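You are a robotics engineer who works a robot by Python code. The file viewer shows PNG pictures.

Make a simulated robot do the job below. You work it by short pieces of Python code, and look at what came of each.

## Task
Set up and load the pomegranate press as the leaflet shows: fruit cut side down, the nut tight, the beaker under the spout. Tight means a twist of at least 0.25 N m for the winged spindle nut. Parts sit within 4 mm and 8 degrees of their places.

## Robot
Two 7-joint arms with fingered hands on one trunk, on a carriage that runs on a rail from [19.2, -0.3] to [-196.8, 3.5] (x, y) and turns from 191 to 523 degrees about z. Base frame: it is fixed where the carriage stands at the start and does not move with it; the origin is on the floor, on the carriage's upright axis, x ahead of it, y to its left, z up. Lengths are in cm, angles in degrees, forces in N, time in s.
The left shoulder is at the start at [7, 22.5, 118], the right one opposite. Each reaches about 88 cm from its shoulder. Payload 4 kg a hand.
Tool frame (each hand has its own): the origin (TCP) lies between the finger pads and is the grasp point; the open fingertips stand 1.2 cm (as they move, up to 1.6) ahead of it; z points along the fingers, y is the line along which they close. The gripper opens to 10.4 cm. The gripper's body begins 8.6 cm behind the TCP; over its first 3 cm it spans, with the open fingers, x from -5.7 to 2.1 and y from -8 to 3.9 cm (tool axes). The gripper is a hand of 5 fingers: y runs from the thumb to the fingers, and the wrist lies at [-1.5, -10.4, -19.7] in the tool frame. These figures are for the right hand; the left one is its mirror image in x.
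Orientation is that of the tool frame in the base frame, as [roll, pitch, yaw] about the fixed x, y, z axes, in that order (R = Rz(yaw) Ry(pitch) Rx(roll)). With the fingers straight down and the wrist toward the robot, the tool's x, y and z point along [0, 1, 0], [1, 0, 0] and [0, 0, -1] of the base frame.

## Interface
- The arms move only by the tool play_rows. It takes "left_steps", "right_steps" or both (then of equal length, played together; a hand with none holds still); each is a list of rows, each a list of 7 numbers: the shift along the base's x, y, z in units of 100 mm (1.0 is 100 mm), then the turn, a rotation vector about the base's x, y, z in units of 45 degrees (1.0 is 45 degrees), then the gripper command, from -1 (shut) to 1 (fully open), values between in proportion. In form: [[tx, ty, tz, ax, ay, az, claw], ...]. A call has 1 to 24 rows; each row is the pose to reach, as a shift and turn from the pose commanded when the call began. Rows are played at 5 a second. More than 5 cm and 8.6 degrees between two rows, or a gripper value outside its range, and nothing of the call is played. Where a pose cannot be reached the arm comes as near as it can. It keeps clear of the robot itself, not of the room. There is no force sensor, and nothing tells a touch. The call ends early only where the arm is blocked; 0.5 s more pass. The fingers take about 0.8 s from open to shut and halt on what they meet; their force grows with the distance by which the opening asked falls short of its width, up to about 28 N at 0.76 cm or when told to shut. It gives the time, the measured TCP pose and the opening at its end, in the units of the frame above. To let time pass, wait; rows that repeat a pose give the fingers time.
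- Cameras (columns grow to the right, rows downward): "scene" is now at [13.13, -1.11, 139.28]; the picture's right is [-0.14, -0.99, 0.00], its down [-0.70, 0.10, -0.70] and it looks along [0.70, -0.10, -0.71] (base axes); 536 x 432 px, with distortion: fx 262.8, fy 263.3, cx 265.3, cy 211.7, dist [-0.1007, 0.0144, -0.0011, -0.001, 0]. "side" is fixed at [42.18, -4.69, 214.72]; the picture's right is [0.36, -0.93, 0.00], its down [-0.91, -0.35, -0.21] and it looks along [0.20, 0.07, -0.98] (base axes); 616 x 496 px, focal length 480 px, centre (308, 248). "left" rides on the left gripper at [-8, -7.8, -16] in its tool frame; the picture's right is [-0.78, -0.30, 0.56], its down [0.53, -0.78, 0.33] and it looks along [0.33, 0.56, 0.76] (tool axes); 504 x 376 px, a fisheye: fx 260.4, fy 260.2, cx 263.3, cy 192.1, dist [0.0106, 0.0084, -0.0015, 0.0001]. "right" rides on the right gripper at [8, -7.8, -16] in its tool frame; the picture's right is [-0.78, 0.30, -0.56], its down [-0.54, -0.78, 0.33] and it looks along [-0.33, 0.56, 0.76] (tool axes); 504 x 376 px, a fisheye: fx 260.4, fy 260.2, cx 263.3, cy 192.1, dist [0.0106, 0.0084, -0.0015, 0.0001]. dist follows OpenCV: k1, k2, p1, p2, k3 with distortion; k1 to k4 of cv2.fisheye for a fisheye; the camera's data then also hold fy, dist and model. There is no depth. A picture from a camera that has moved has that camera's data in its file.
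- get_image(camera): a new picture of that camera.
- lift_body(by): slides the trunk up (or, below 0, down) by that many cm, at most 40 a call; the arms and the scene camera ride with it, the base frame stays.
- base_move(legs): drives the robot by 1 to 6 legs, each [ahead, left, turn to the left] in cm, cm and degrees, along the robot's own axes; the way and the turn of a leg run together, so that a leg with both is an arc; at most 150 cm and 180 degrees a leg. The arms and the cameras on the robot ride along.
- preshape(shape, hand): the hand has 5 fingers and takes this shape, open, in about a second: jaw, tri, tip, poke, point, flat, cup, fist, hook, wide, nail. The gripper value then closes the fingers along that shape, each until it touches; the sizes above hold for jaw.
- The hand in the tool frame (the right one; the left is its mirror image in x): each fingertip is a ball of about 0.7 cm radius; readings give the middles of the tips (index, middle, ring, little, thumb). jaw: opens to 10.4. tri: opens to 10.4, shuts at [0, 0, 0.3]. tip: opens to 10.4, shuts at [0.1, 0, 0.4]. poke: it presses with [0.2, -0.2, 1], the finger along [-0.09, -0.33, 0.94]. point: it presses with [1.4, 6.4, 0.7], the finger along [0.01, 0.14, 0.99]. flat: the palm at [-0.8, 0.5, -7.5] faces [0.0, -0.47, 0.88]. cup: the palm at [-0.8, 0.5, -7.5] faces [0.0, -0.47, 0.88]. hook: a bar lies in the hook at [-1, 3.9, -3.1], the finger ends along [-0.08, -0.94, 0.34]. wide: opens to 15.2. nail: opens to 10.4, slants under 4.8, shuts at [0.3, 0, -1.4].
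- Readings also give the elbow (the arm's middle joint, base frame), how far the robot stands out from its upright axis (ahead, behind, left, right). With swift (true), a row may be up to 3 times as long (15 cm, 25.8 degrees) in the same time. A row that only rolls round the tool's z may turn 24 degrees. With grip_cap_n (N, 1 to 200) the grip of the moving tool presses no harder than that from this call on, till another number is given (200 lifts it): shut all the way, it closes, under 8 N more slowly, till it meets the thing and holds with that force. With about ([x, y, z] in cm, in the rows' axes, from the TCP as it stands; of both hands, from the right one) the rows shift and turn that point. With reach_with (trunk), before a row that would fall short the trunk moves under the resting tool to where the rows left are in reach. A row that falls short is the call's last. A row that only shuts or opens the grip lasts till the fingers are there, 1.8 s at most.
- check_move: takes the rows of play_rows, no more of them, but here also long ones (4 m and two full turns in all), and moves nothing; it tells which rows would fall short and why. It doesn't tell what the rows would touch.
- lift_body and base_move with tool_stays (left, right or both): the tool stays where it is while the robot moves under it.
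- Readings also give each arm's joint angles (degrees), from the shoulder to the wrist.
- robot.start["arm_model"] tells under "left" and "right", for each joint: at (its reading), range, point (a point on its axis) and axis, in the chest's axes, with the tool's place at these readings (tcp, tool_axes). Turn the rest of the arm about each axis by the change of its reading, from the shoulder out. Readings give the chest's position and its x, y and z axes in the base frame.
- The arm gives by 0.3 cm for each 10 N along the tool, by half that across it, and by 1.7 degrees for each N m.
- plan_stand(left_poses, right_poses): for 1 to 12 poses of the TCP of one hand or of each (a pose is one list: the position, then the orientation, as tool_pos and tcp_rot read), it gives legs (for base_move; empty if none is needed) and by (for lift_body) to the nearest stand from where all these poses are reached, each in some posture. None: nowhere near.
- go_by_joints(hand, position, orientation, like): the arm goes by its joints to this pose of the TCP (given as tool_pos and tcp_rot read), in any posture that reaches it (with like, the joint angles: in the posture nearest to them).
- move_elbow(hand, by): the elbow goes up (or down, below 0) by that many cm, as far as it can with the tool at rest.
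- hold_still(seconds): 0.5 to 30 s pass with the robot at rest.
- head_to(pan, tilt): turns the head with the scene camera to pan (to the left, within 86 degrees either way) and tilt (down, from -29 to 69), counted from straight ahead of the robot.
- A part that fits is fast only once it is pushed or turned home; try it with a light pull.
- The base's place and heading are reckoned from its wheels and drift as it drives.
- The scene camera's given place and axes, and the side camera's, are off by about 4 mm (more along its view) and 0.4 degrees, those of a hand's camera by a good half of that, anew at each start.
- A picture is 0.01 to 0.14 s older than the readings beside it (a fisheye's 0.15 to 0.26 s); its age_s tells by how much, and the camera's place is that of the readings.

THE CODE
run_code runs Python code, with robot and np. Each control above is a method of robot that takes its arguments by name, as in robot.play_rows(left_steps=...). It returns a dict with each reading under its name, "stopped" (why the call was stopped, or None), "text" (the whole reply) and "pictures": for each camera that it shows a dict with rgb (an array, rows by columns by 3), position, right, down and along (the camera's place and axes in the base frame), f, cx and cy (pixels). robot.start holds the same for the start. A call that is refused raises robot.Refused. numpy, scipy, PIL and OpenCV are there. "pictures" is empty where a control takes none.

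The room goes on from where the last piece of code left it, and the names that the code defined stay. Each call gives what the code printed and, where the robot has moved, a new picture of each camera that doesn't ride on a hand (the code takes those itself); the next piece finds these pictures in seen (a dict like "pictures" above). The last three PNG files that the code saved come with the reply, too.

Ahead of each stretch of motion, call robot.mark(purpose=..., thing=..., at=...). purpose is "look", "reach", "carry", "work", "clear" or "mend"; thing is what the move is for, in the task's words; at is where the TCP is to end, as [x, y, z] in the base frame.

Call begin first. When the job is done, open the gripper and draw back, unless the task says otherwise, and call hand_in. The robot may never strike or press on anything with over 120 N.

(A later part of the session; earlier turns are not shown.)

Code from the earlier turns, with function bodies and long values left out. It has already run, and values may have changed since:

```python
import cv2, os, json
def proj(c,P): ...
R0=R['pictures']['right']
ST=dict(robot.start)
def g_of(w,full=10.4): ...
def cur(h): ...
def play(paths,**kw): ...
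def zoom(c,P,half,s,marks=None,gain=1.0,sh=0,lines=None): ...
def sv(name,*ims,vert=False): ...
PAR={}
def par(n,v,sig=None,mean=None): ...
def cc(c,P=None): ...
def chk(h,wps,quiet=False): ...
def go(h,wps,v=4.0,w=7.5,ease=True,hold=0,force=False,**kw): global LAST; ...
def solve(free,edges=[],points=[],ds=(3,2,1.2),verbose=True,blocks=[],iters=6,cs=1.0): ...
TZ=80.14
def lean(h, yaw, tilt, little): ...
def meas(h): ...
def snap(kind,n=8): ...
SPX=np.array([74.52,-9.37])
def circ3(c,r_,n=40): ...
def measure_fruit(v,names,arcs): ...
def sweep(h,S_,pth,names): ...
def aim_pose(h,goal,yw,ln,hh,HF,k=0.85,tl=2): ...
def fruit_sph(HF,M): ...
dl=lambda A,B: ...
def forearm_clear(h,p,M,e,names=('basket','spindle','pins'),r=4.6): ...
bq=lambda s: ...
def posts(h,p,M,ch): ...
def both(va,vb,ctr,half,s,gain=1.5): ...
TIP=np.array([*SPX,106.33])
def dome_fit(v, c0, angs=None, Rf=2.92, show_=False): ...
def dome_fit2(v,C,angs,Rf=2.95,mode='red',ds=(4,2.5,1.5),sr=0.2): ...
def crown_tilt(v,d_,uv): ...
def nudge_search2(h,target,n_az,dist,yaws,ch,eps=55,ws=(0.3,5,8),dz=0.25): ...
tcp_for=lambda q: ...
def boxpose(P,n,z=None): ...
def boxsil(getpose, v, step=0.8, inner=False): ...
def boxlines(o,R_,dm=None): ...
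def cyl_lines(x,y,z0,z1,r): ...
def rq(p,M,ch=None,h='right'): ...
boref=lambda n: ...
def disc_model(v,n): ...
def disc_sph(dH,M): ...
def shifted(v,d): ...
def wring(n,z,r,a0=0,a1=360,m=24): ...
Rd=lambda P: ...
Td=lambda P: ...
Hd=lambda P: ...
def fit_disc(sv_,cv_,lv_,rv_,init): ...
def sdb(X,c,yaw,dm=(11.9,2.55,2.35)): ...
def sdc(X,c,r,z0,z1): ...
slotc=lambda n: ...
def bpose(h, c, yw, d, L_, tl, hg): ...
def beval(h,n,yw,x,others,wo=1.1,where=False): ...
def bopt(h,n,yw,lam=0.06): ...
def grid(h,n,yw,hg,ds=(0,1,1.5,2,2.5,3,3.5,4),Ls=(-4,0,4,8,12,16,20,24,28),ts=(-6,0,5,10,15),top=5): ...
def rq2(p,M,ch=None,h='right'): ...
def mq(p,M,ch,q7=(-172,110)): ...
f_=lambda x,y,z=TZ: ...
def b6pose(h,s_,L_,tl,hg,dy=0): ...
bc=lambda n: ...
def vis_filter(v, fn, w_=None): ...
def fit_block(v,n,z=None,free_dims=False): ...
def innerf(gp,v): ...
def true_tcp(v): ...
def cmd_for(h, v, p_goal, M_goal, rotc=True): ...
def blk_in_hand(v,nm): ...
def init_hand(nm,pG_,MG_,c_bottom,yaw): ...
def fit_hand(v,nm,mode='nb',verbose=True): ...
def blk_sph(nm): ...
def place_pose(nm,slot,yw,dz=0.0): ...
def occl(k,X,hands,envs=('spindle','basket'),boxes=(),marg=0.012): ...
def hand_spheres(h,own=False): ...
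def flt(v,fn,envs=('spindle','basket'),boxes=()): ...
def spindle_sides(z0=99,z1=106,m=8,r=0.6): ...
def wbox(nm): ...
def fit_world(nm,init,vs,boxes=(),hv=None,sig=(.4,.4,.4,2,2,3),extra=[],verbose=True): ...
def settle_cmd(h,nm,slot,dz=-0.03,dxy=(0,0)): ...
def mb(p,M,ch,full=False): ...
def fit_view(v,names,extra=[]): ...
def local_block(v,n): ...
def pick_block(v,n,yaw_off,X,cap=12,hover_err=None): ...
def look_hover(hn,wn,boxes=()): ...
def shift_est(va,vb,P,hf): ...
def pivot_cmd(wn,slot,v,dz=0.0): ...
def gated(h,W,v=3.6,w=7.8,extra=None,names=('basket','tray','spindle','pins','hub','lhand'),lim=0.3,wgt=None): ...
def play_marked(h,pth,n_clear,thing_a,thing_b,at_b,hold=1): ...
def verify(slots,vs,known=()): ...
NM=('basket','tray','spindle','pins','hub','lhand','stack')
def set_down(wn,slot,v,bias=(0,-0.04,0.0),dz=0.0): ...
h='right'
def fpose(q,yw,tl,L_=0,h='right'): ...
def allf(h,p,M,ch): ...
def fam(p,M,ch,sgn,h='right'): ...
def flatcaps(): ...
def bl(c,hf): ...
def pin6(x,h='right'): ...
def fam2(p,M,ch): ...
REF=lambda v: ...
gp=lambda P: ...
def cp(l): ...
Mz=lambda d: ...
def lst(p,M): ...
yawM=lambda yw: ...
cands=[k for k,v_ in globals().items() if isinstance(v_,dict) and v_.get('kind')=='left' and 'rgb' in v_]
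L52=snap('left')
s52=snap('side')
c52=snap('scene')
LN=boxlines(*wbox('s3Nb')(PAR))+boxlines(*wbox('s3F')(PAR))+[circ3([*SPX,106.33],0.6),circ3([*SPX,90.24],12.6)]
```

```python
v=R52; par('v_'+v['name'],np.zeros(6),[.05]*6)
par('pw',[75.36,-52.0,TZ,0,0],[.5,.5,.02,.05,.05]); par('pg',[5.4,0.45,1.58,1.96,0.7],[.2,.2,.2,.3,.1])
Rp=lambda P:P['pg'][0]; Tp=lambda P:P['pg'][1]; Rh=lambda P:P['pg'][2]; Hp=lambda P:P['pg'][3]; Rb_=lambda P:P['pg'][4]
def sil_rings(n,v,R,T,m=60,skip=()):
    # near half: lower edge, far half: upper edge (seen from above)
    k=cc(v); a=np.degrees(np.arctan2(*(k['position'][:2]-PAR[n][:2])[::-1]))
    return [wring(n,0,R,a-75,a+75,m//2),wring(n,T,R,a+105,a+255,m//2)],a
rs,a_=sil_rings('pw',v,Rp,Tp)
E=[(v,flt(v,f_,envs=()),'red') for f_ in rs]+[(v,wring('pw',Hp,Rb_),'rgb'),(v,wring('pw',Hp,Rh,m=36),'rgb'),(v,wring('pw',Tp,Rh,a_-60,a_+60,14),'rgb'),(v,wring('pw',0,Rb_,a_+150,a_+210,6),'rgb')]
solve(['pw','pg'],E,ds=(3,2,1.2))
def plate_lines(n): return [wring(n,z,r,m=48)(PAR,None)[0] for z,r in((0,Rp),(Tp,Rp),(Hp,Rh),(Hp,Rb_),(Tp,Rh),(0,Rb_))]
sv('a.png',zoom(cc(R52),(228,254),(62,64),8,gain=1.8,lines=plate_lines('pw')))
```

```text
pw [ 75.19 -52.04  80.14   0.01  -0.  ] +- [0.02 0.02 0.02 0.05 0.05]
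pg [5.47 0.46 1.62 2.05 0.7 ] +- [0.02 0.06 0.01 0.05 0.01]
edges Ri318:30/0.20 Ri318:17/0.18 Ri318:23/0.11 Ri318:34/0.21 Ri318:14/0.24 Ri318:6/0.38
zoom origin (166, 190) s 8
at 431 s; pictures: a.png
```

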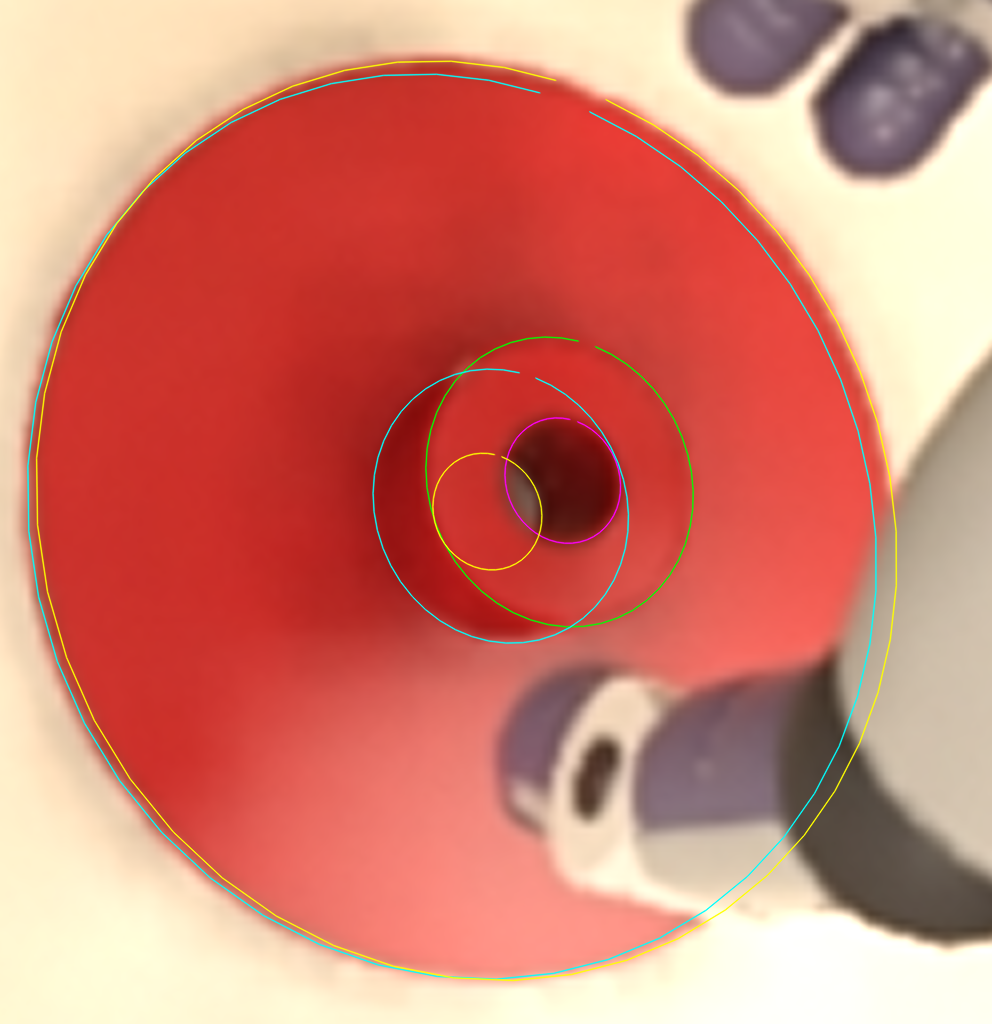

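```python
MPL=lean(h,-15,0,0); pPL=np.array([*PAR['pw'][:2],TZ+1.4])-MPL@np.array([0,0.1,0.37])
pm,Mm=meas(h); e_=(pm-cur(h)[0])*0.5; pc=pPL-e_-[0,0,0.03]
robot.mark(purpose='reach',thing='red plate',at=pPL.round(1).tolist())
go(h,[(pc+[0,0,1.3],MPL,g_of(5.0),2.0),(pc,MPL,g_of(4.4),1.0)],hold=0)
play({h:[(pc,MPL,-1)]},grip_cap_n=12); print(np.array(ST[h+'_fingertips']).round(2)[[0,1,4]])
R53=snap('right'); v=R53; par('v_'+v['name'],np.zeros(6),[.05]*6); par('pw2',PAR['pw'].copy(),[.3,.3,.1,1,1])
rs,a_=sil_rings('pw2',v,Rp,Tp)
solve(['pw2'],[(v,flt(v,f_,envs=()),'red') for f_ in rs]+[(v,wring('pw2',Hp,Rb_),'rgb')],ds=(3,2,1.2))
pm,Mm=meas(h); print('in hand',(Mm.T@(PAR['pw2'][:3]-pm)).round(2))
sv('a.png',zoom(cc(v),(245,240),(90,90),6,gain=1.6,lines=plate_lines('pw2')))
```

```text
right pos [ 74.9  -51.98  81.86] rpy [-179.9, -0.4, 74.9] w 4.05 | err [-0.23  0.06  0.03] 0.4 deg q [27.2, 76.7, -54.1, 83.1, 51.9, -31.8, 45.5] elb [36.23, -54.09, 116.46]
right pos [ 74.94 -51.96  81.85] rpy [-179.9, -0.5, 75.0] w 2.58 | err [-0.19  0.08  0.02] 0.5 deg q [27.2, 76.6, -54.1, 83.1, 51.8, -31.8, 45.5] elb [36.23, -54.09, 116.46]
[[ 0.85  1.9   0.38]
 [-0.81  2.02  0.33]
 [ 0.02 -1.96  0.28]]
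pw2 [ 75.15 -52.    80.04   0.08  -0.14] +- [0.01 0.02 0.04 0.65 0.34]
edges Ri323:30/0.30 Ri323:5/0.09 Ri323:24/0.17
in hand [0.   0.22 1.81]
zoom origin (155, 150) s 6
at 434 s; pictures: scene, side, a.png
```

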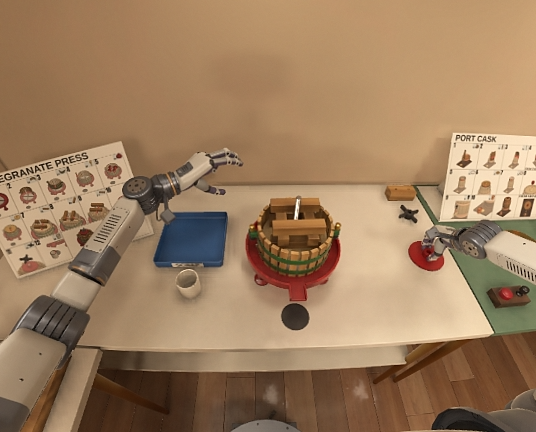

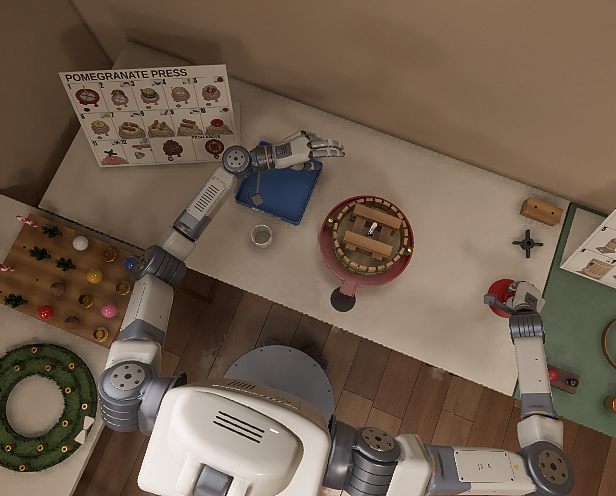

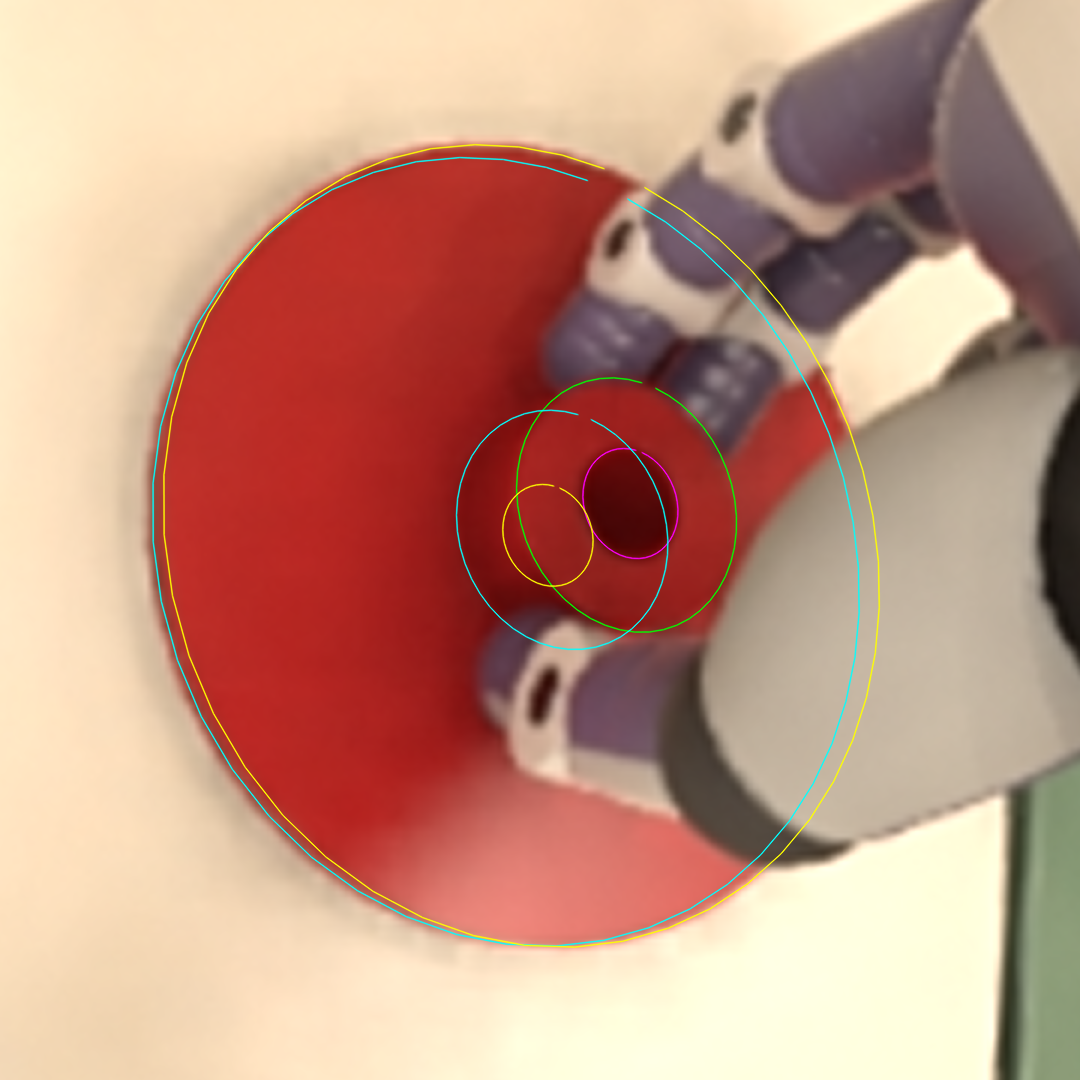

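```python
PH=np.array([0.0,0.2,1.75]); p0,M0,_=cur(h)
def disc_sph(c,R,T):
    th=np.radians(np.arange(0,360,10)); P_=[[c[0]+r*np.cos(t),c[1]+r*np.sin(t),c[2]-T/2,T/2] for r in(R-0.2,R*0.75,R*0.5,R*0.25) for t in th]; return np.array(P_)
SPL=disc_sph(PH,5.47,0.46)
MT=lean(h,-10,0,0); pT=np.array([*SPX,106.33+0.75])-MT@PH+[0.08,-0.08,0]
W=[(p0+[0.3,0.3,3],M0,-1,2.2),(np.array([79,-38,94.]),lean(h,-13,0,0),-1),(np.array([78.5,-24,106.5]),MT,-1),(pT+[1,-6,1.6],MT,-1,3.0),(pT,MT,-1,1.8)]
pth=gated(h,W,3.6,7.5,SPL,NM,lim=0.4,wgt=2.6); assert chk(h,pth[:24],True)
robot.mark(purpose='carry',thing='red plate',at=(pT-[0,0,5.3]).round(1).tolist())
play({h:pth+[pth[-1]]}); print(np.array(ST[h+'_fingertips']).round(2)[[0,1,4]])
R54=snap('right'); L54=snap('left'); s54=snap('side'); c54=snap('scene')
pm,Mm=meas(h); par('pw3',[*(pm+Mm@PH),0,0],[.5,.5,.4,3,3]); LN=plate_lines('pw3')+[circ3([*SPX,106.33],0.6)]
sv('a.png',zoom(cc(R54),(245,240),(100,100),5,gain=1.5,lines=LN))
sv('b.png',zoom(cc(L54),[*SPX,106],(70,70),7,gain=1.3,lines=LN))
sv('c.png',*[zoom(cc(v),[*SPX,106],34,9,gain=1.25,lines=LN) for v in(s54,c54)])
```

```text
20 rows {'spindle': 1.89, 'load-spindle': 0.89}
right pos [ 74.41  -9.31 108.84] rpy [-179.8, -0.2, 80.1] w 2.19 | err [0.   0.11 0.01] 0.3 deg q [75.6, 37.6, -64.9, 115.2, 47.8, -105.2, 78.3] elb [57.14, -38.44, 118.02]
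[[ 0.99  1.78  0.41]
 [-0.97  1.94  0.39]
 [ 0.07 -1.97  0.26]]
zoom origin (145, 140) s 5
zoom origin (357, 0) s 7
zoom origin (340, 190) s 9
zoom origin (265, 164) s 9
at 438 s; pictures: scene, side, a.png, b.png, c.png
```

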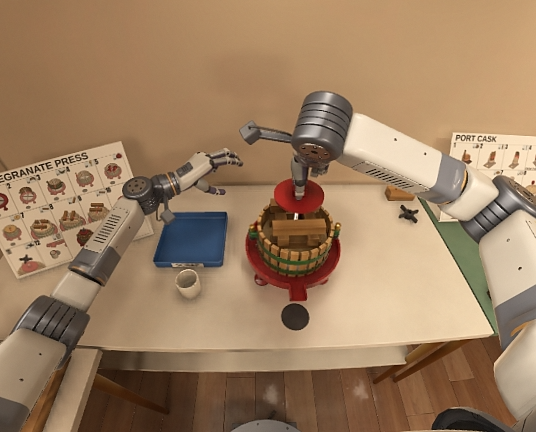

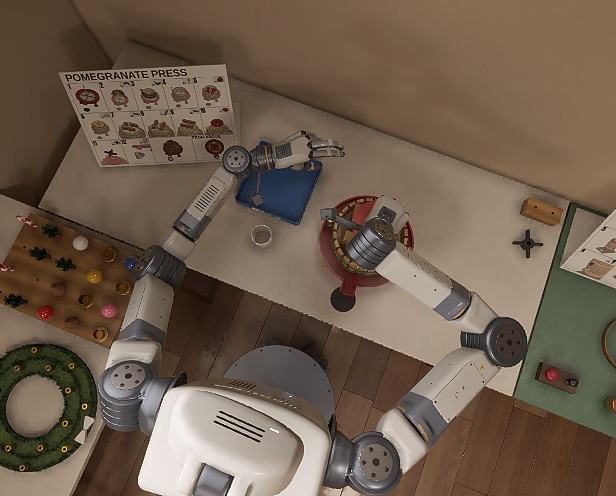

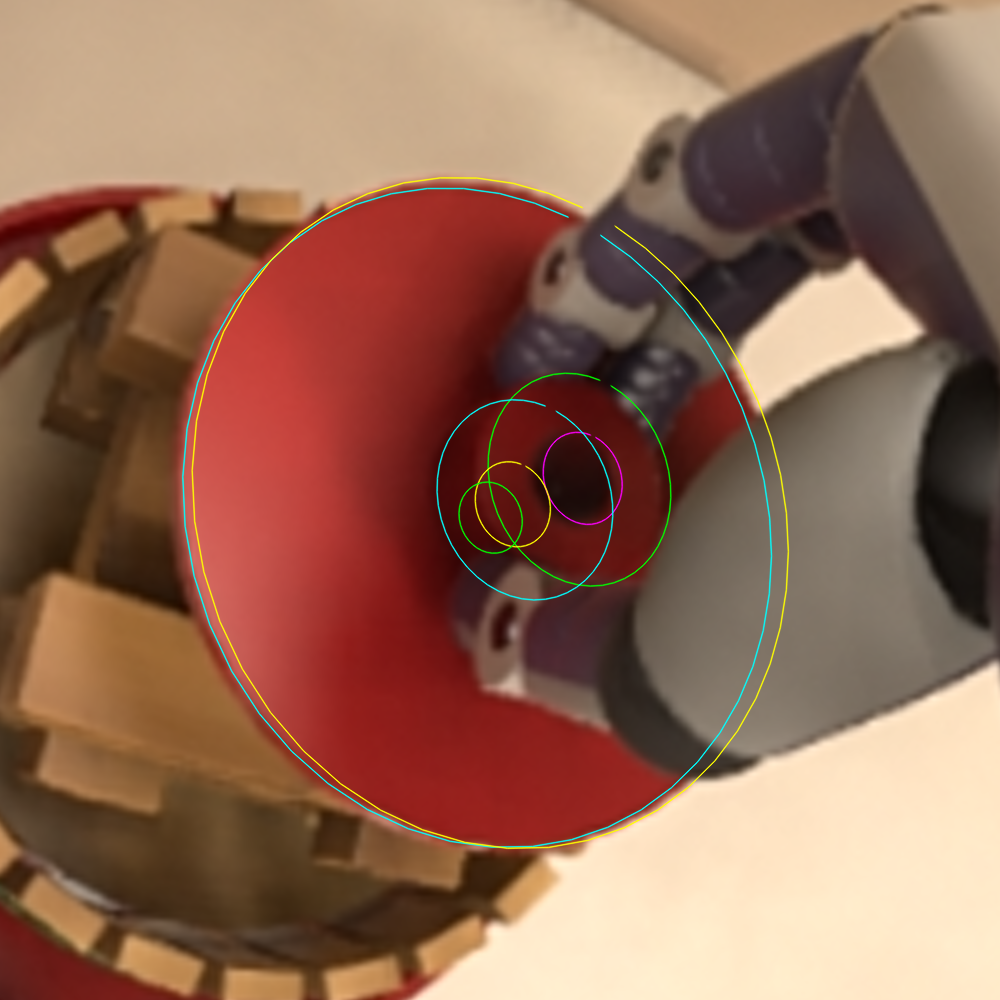

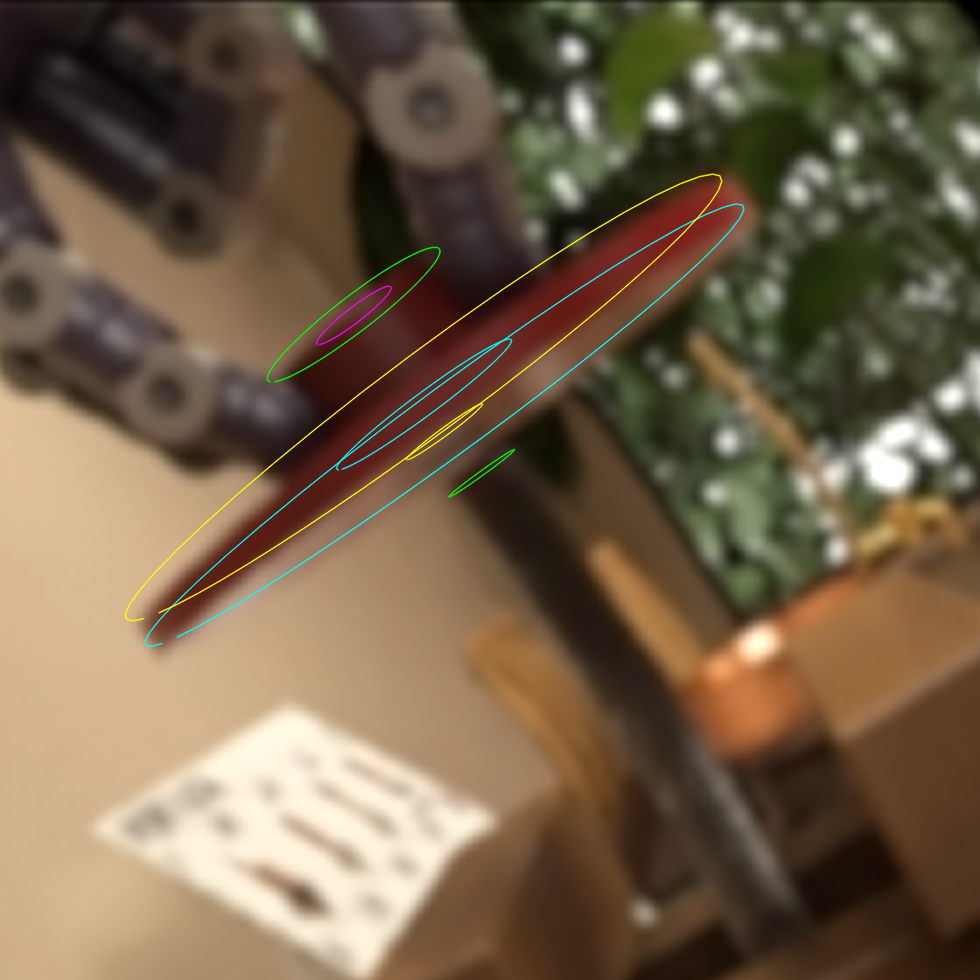

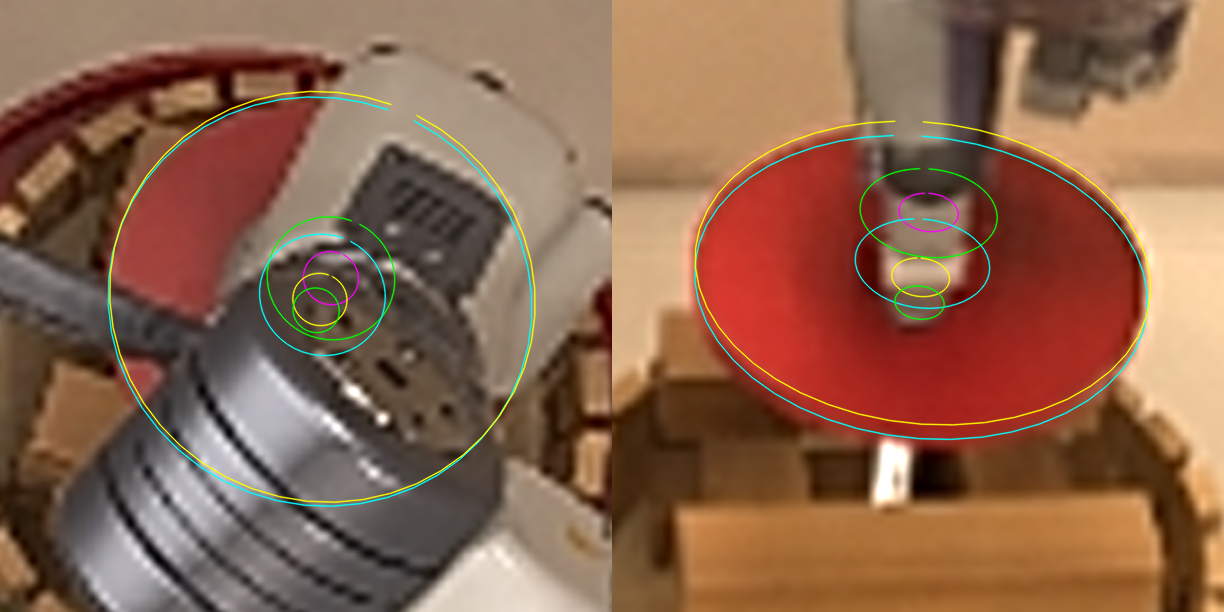

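```python
sv('a.png',zoom(cc(c52),[*SPX,105],12,26,gain=1.0,lines=[circ3([*SPX,106.33],0.6),circ3([*SPX,106.33],0.48)]),zoom(cc(s52),[*SPX,105],12,26,gain=0.9,lines=[circ3([*SPX,106.33],0.6)]))
def imshift(a,b,box):
    x0,y0,x1,y1=box; A=cv2.cvtColor(a['f32'].astype(np.float32),cv2.COLOR_RGB2GRAY); B=cv2.cvtColor(b['f32'].astype(np.float32),cv2.COLOR_RGB2GRAY)
    w_=np.eye(2,3,dtype=np.float32); m=np.zeros(A.shape,np.uint8); m[y0:y1,x0:x1]=1
    cc_,w_=cv2.findTransformECC(A[y0:y1,x0:x1],B[y0:y1,x0:x1],w_,cv2.MOTION_TRANSLATION,(3,100,1e-6),None,3); return w_[:,2],cc_
for a,b,box,P_ in[(c52,c54,(250,236,345,302),[68,-9,93]),(L52,L54,(385,115,500,180),[76,-4,99]),(s52,s54,(320,250,360,315),[62,-6,86])]:
    print(a['kind'],imshift(a,b,box),(proj(cc(b),P_)-proj(cc(a),P_)).round(2))
print(cc(L54)['position'],cc(c54)['position'])
Lc=L52; par('v_'+Lc['name'],np.zeros(6),[.3]*3+[.4]*3)
E=[(Lc,spindle_sides(101,105.8,12),'rgb')]+[(Lc,flt(Lc,boxsil(wbox(n),Lc,0.5),envs=('basket',)),'rgb') for n in('s3Nb','s3F')]
solve(['v_'+Lc['name']],E,ds=(4,2.5,1.5)); print(PAR['v_'+Lc['name']])
sv('b.png',zoom(cc(L52),[*SPX,103],(55,55),9,gain=1.5,lines=boxlines(*wbox('s3Nb')(PAR))+boxlines(*wbox('s3F')(PAR))+[circ3([*SPX,106.33],0.6)]+[spindle_sides(100,106.3,2)(PAR,cc(L52))[0][i:i+2] for i in(0,2)]))
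```

```text
zoom origin (286, 189) s 26
zoom origin (362, 213) s 26
scene (array([0.02, 0.17], dtype=float32), 0.9773105787430265) [[-0.01  0.13]]
left (array([-1.24, -0.89], dtype=float32), 0.9700726404172274) [[ 0.6  -1.93]]
side (array([-0.25,  0.33], dtype=float32), 0.7888269317865382) [[0. 0.]]
[ 72.07  18.42 104.84] [ 32.29  -0.4  145.2 ]
edges Le320:12/0.54 Le320:29/0.48 Le320:54/0.21
[-0.23 -0.46  0.14  0.36 -0.13 -0.57]
zoom origin (391, 44) s 9
at 438 s; pictures: a.png, b.png
```

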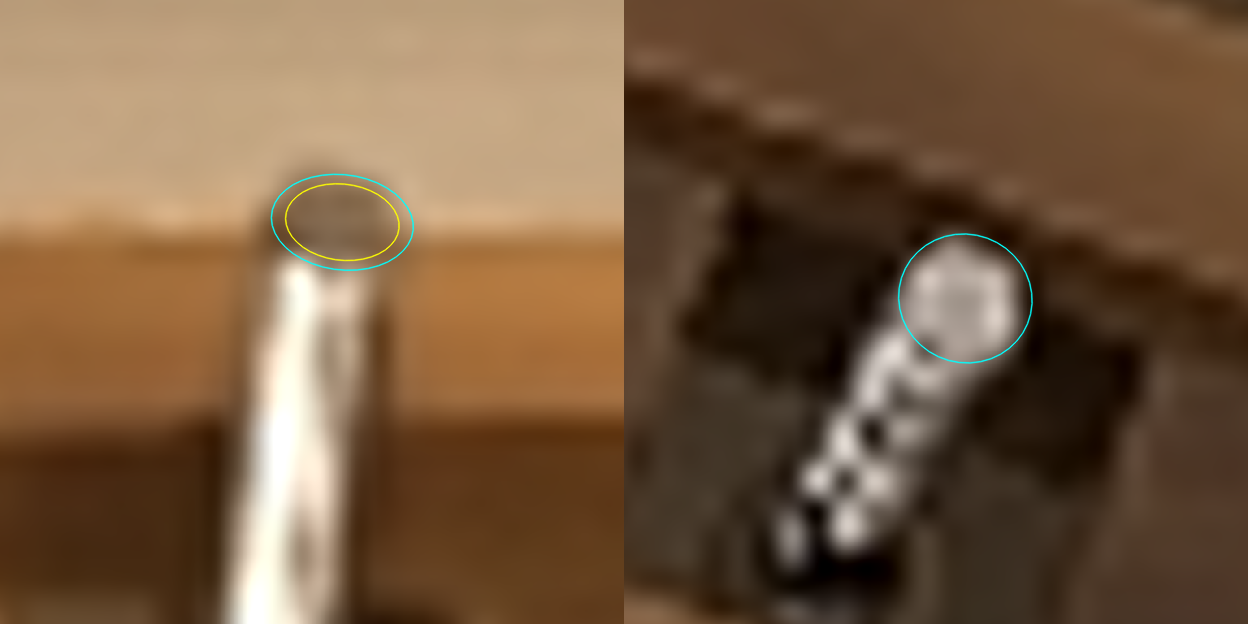

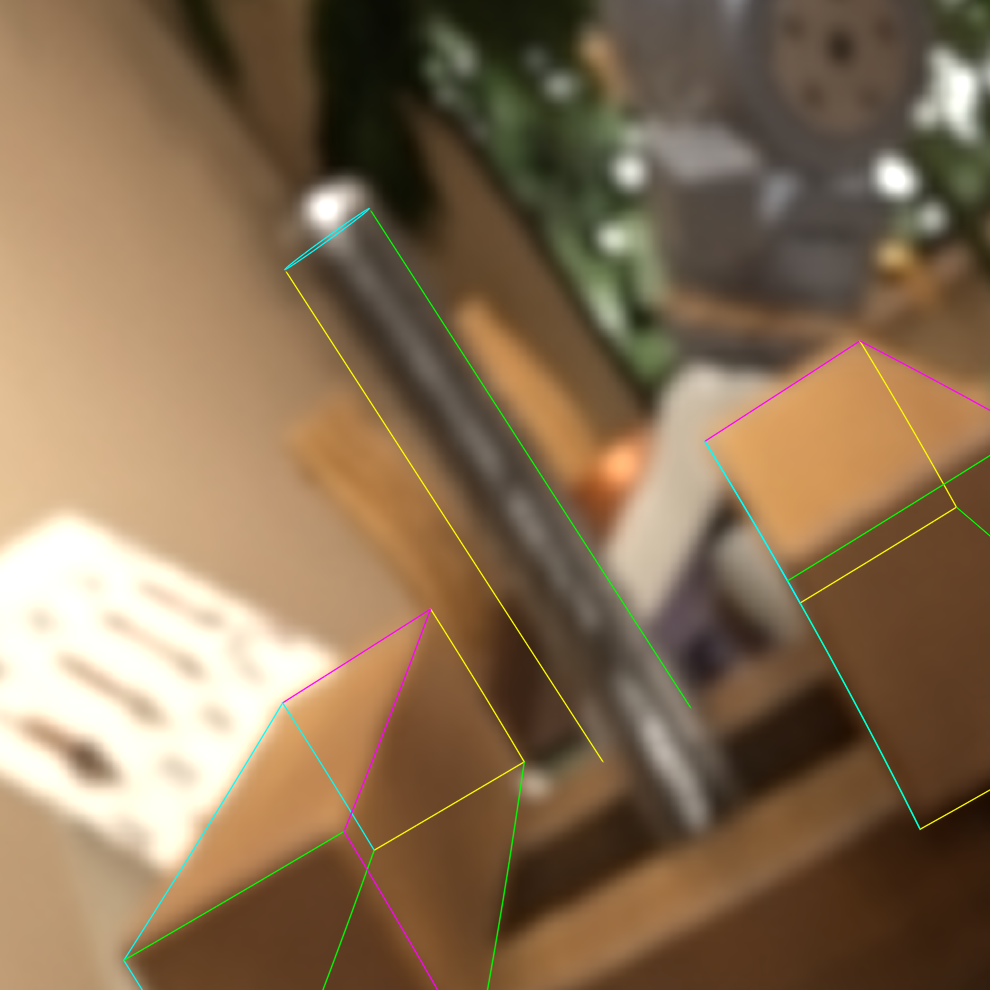

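```python
def rect(v,zc=105.5,hw=6.5,hz=4.0,s=80,gain=1.6,lines=(),axis=None):
    k=cc(v); w_=np.array([*(SPX-k['position'][:2]),0]); w_/=np.linalg.norm(w_); e_=np.array([w_[1],-w_[0],0])
    a=np.arange(-hw,hw,1/s); z=np.arange(zc+hz,zc-hz,-1/s); A_,Z_=np.meshgrid(a,z); X=np.array([*SPX,0])+A_[...,None]*e_+Z_[...,None]*np.array([0,0,1.])
    uv=proj(k,X.reshape(-1,3)).reshape(*A_.shape,2).astype(np.float32); im=cv2.remap(v['f32'],uv[...,0],uv[...,1],cv2.INTER_CUBIC)
    im=np.ascontiguousarray(np.clip(255*(np.clip(im*gain,0,None)/255)**0.8,0,255).astype(np.uint8))
    def T(P_):
        P_=np.atleast_2d(P_); d=P_-k['position']; t=((np.array([*SPX,0])-k['position'])@w_)/(d@w_); Y=k['position']+d*t[:,None]
        return np.c_[((Y-[*SPX,0])@e_+hw)*s,(zc+hz-Y[:,2])*s]
    for i,Ln in enumerate(lines): cv2.polylines(im,[np.round(T(Ln)*16).astype(np.int32)],False,[(0,255,255),(255,255,0),(0,255,0),(255,0,255)][i%4],1,cv2.LINE_AA,4)
    for x in np.arange(-6,6.1,1):
        xx=int((x+hw)*s); cv2.line(im,(xx,0),(xx,10),(255,255,255),1); cv2.line(im,(xx,im.shape[0]-10),(xx,im.shape[0]),(255,255,255),1)
    print('lateral axis',e_.round(2)); return im
PAR['v_'+L54['name']]=np.zeros(6); PAR['v_'+L52['name']]=np.zeros(6)
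SPL_=[np.array([[SPX[0]+d,SPX[1],z] for z in(101,106.33)]) for d in(-.6,.6)]
sv('a.png',rect(L54,gain=2.2)); sv('b.png',rect(L54,gain=2.2,lines=plate_lines('pw3')+SPL_)); sv('c.png',rect(L52,gain=1.6,hw=3,lines=[]))
```

```text
lateral axis [-1.   -0.09  0.  ]
lateral axis [-1.   -0.09  0.  ]
lateral axis [-1.   -0.09  0.  ]
at 438 s; pictures: a.png, b.png, c.png
```

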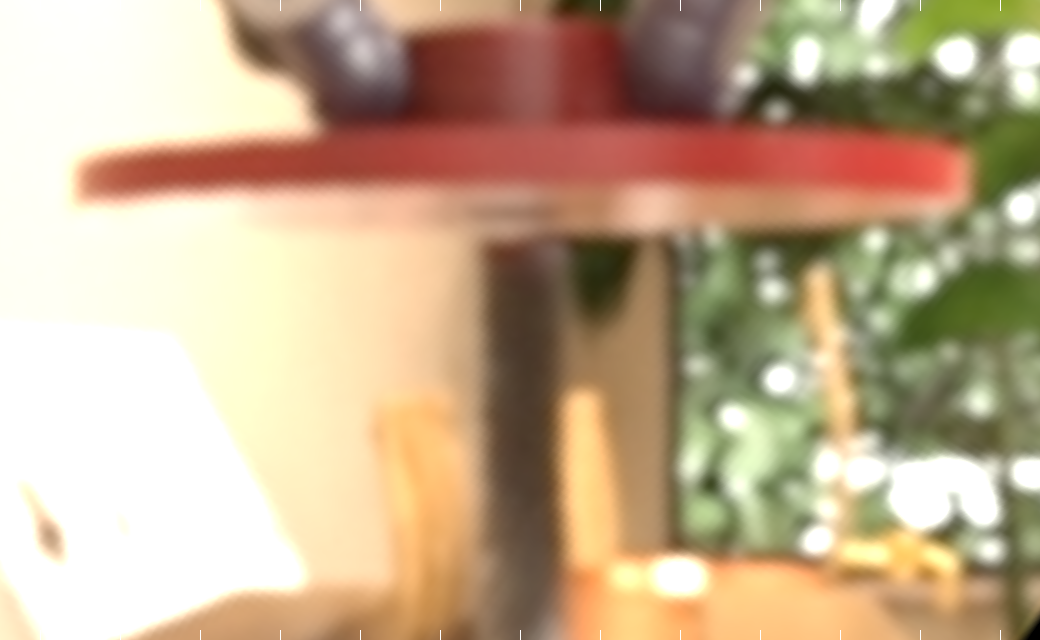

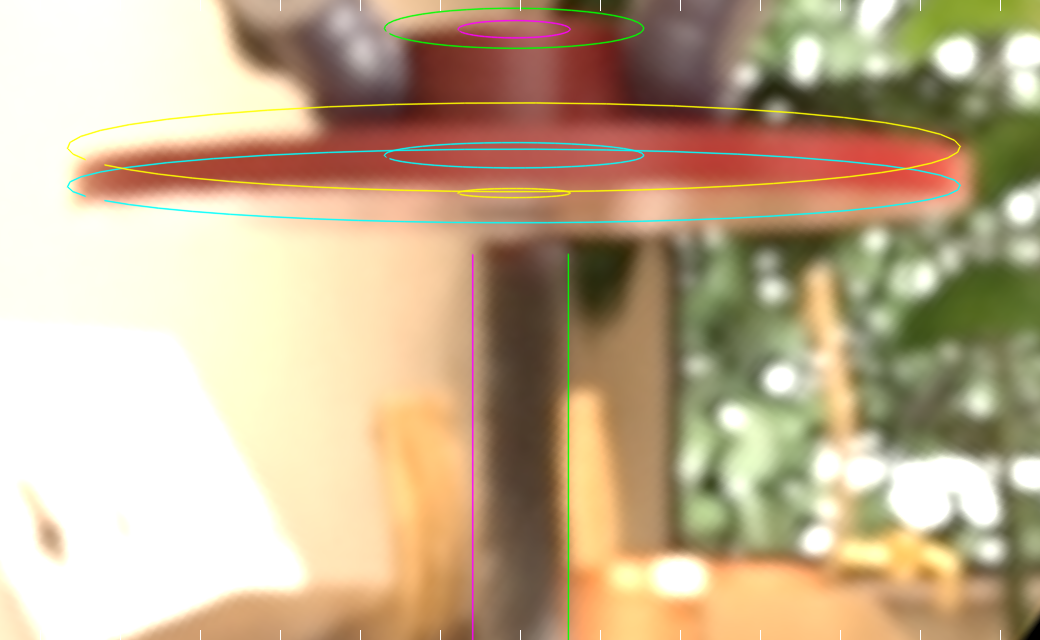

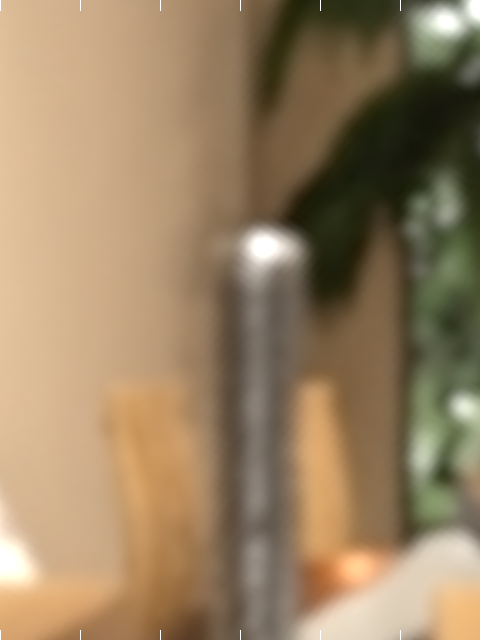

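```python
def fit_plate(nm,sv_,cv_,lv_,rv_,init,shs=((-0.15,0.1),(-0.3,-0.1),(0.2,0.9))):
    par(nm,init,[.6,.6,.4,4,4]); a_,b_,l_=shifted(sv_,shs[0]),shifted(cv_,shs[1]),shifted(lv_,shs[2])
    par('v_'+rv_['name'],np.zeros(6),[.25]*3+[.3]*3)
    rs,_=sil_rings(nm,rv_,Rp,Tp)
    E=[(a_,wring(nm,Tp,Rp,25,100,16),'red'),(b_,wring(nm,Tp,Rp,35,95,14),'red'),(b_,wring(nm,Tp,Rp,-95,-45,14),'red'),(b_,wring(nm,0,Rp,105,255,30),'red'),
       (l_,wring(nm,Tp,Rp,5,175,30),'red'),(l_,wring(nm,0,Rp,20,160,24),'red'),(l_,wring(nm,0.23,Rp,8,14,3),'red'),(l_,wring(nm,0.23,Rp,176,182,3),'red'),
       (rv_,wring(nm,Hp,Rb_),'rgb')]+[(rv_,flt(rv_,f_,envs=()),'red') for f_ in rs]
    solve([nm,'v_'+rv_['name']],E,ds=(3,2,1.2)); print('offset from tip',(PAR[nm][:3]-TIP).round(2))
    return a_,b_,l_
a_,b_,l_=fit_plate('pw3',s54,c54,L54,R54,PAR['pw3']-[0.1,0,0.2,0,0]); LN=plate_lines('pw3')+[circ3([*SPX,106.33],0.6)]
print((true_tcp(R54)[0]-meas(h)[0]).round(2))
sv('a.png',rect(l_,gain=2.2,lines=LN+SPL_)); sv('b.png',*[zoom(cc(v),[*SPX,106],34,10,gain=1.25,lines=LN) for v in(a_,b_)])
sv('c.png',zoom(cc(R54),(235,240),(110,100),4,gain=1.5,lines=LN+boxlines(*wbox('s3Nb')(PAR))+boxlines(*wbox('s3F')(PAR))))
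```

```text
pw3 [ 74.44  -9.33 106.98  -0.76   0.82] +- [0.02 0.02 0.02 0.28 0.16]
edges Si326:16/0.07 Sc327:14/0.06 Sc327:14/0.08 Sc327:30/0.37 Le325:28/0.20 Le325:0/0.00 Le325:3/0.57 Le325:3/0.21 Ri324:24/0.17 Ri324:30/0.33 Ri324:5/0.17
offset from tip [-0.08  0.04  0.65]
[-0.12 -0.05  0.02]
lateral axis [-1.   -0.09  0.  ]
zoom origin (340, 190) s 10
zoom origin (264, 164) s 10
zoom origin (125, 140) s 4
at 438 s; pictures: a.png, b.png, c.png
```

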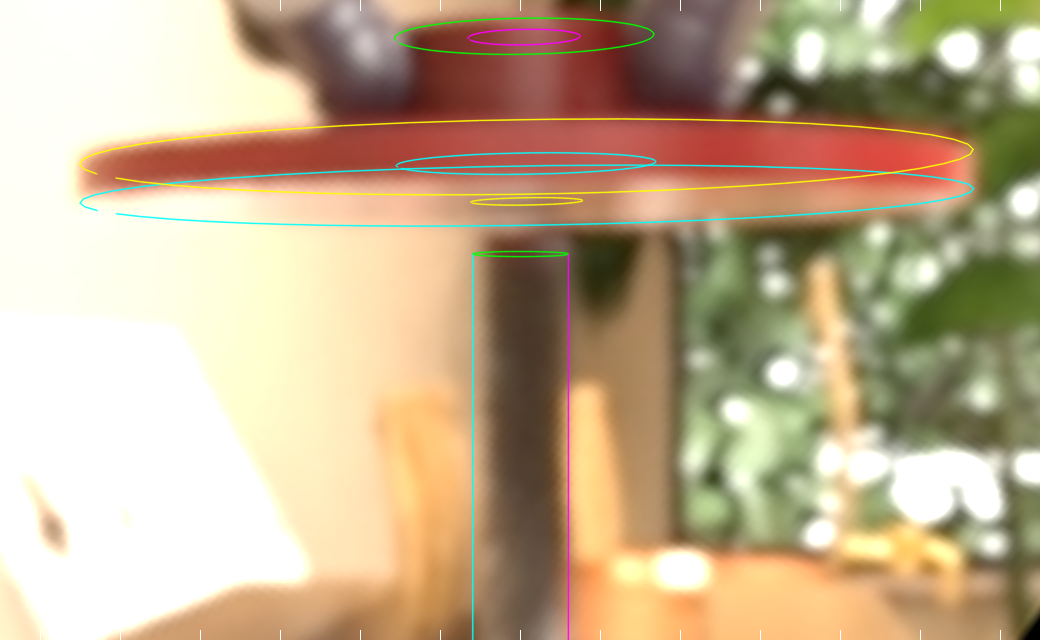

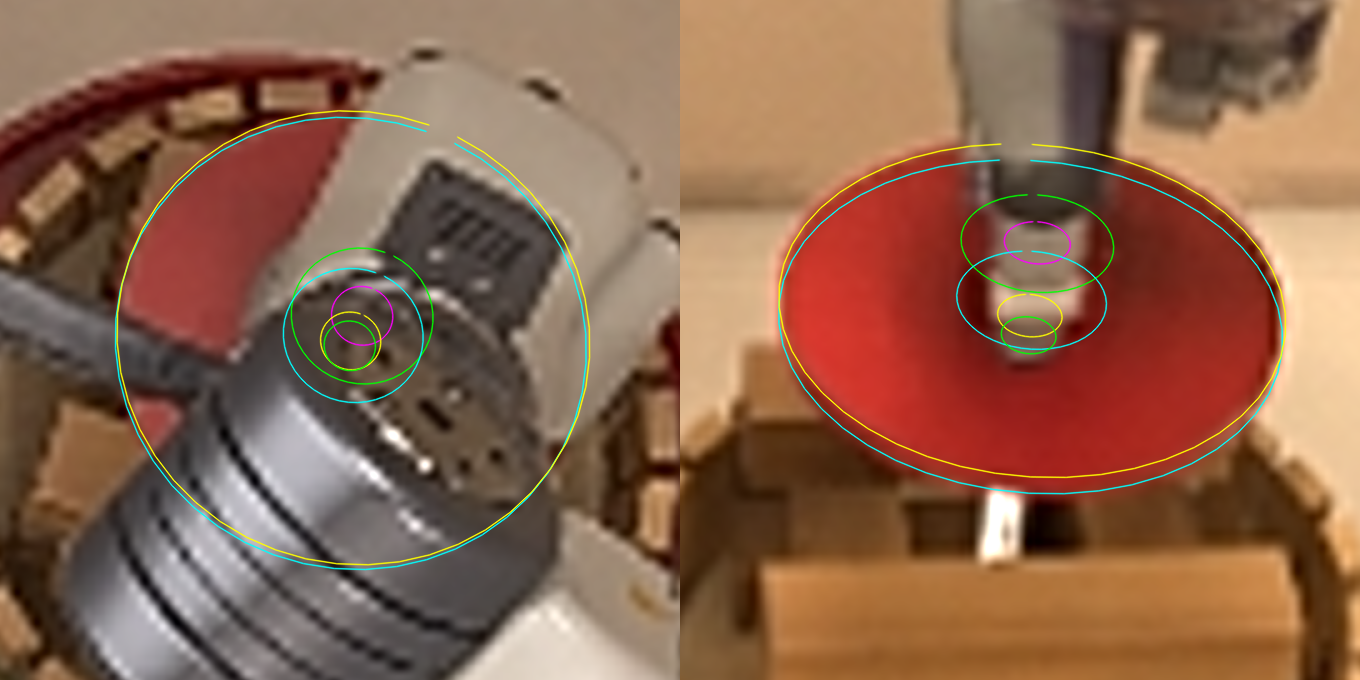

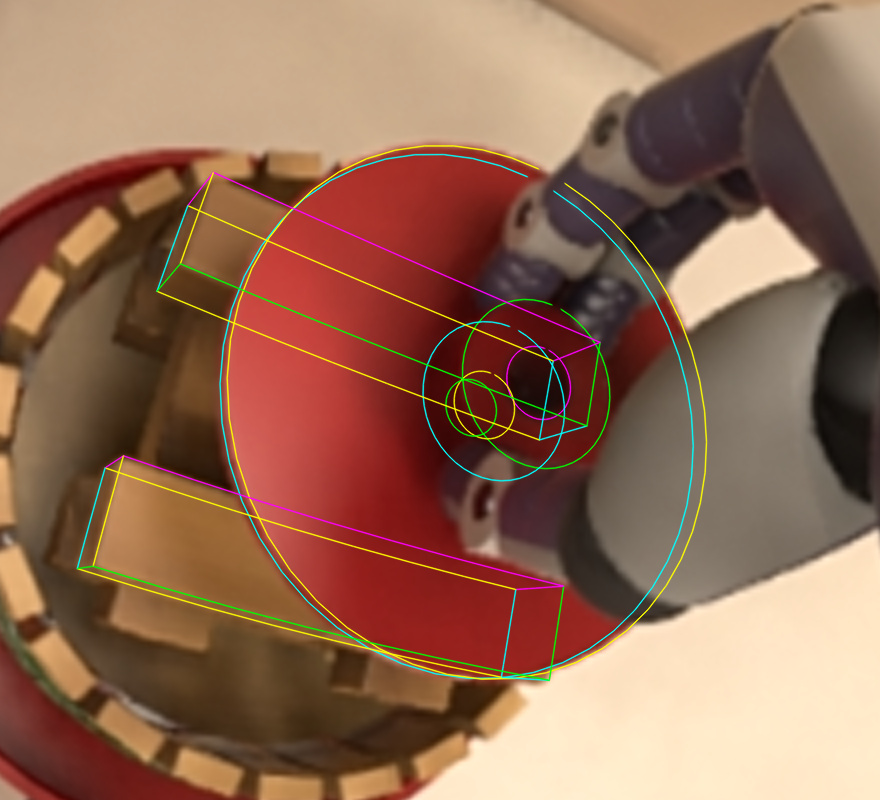

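```python
p0,M0,_=cur(h); pmA=meas(h)[0]; p1=p0+[0.03,-0.02,-1.5]
go(h,[(p1,M0,-1,0.35)],hold=1); pm,Mm=meas(h); print((pm-pmA).round(2),np.array(ST[h+'_fingertips']).round(2)[[0,1,4]])
L55=snap('left'); R55=snap('right'); sv('a.png',rect(L55,gain=2.0)); sv('b.png',zoom(cc(R55),(245,240),(100,100),4,gain=1.6))
```

```text
right pos [ 74.42  -9.44 107.3 ] rpy [-179.8, -0.2, 80.1] w 2.19 | err [-0.02 -0.   -0.03] 0.3 deg q [73.8, 38.2, -65.6, 115.8, 46.3, -103.9, 78.6] elb [56.56, -38.81, 117.13]
[ 0.01 -0.13 -1.54] [[ 0.99  1.78  0.41]
 [-0.97  1.94  0.39]
 [ 0.07 -1.97  0.26]]
lateral axis [-1.   -0.09  0.  ]
zoom origin (145, 140) s 4
at 440 s; pictures: scene, side, a.png, b.png
```

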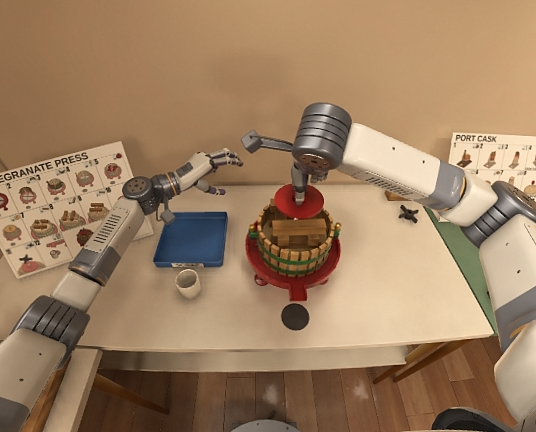

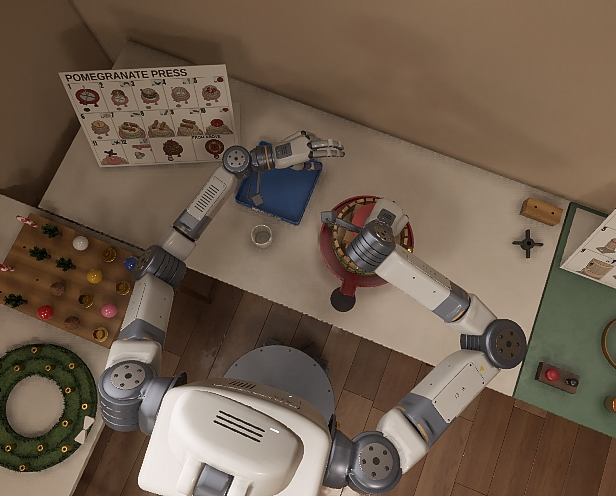

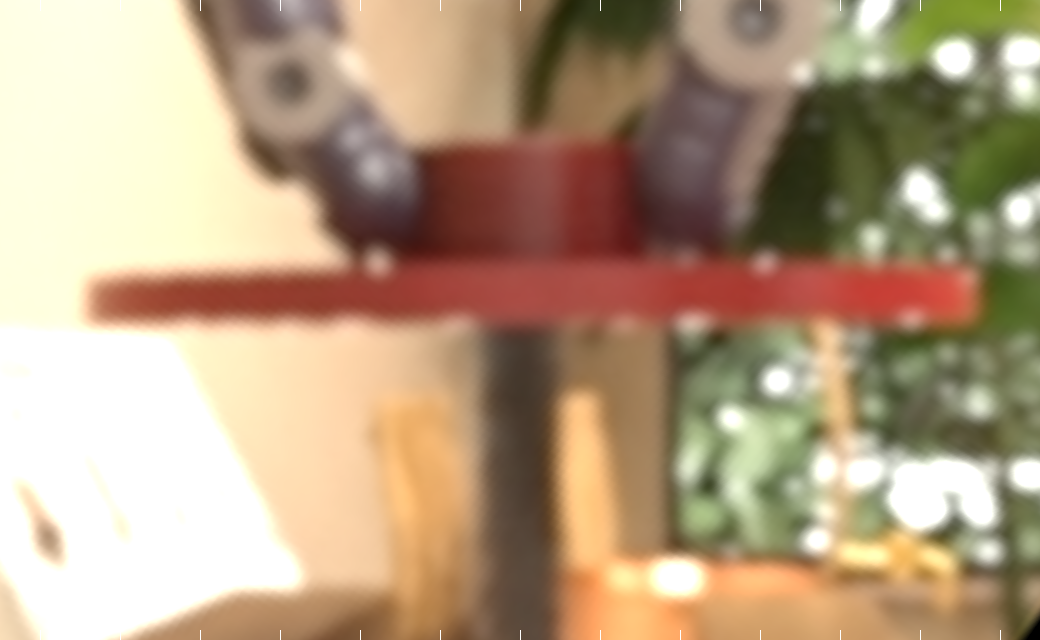

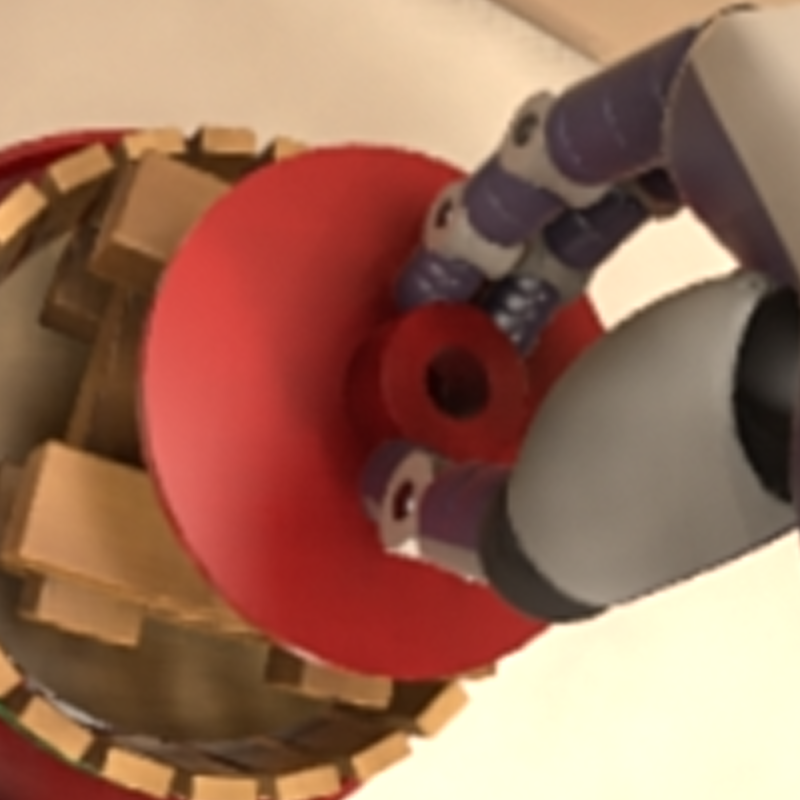

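```python
p0,M0,_=cur(h); p1=p0+[0.1,0.03,-3.95]
go(h,[(p0+[0.1,0.03,-3.3],M0,-1,1.1),(p1,M0,-1,0.4)],hold=1); pm,Mm=meas(h); print((pm-pmA).round(2),np.array(ST[h+'_fingertips']).round(2)[[0,1,4]])
L56=snap('left'); sv('a.png',rect(L56,zc=103,gain=1.8))
```

```text
right pos [ 74.52  -9.27 103.57] rpy [-179.9, -0.2, 80.2] w 2.25 | err [-0.02  0.14  0.19] 0.3 deg q [69.7, 38.6, -67.8, 115.8, 41.7, -100.6, 79.8] elb [55.85, -39.18, 115.15]
[ 0.11  0.04 -5.27] [[ 0.99  1.78  0.41]
 [-0.97  1.94  0.39]
 [ 0.01 -1.95  0.25]]
lateral axis [-1.   -0.09  0.  ]
at 441 s; pictures: scene, side, a.png
```

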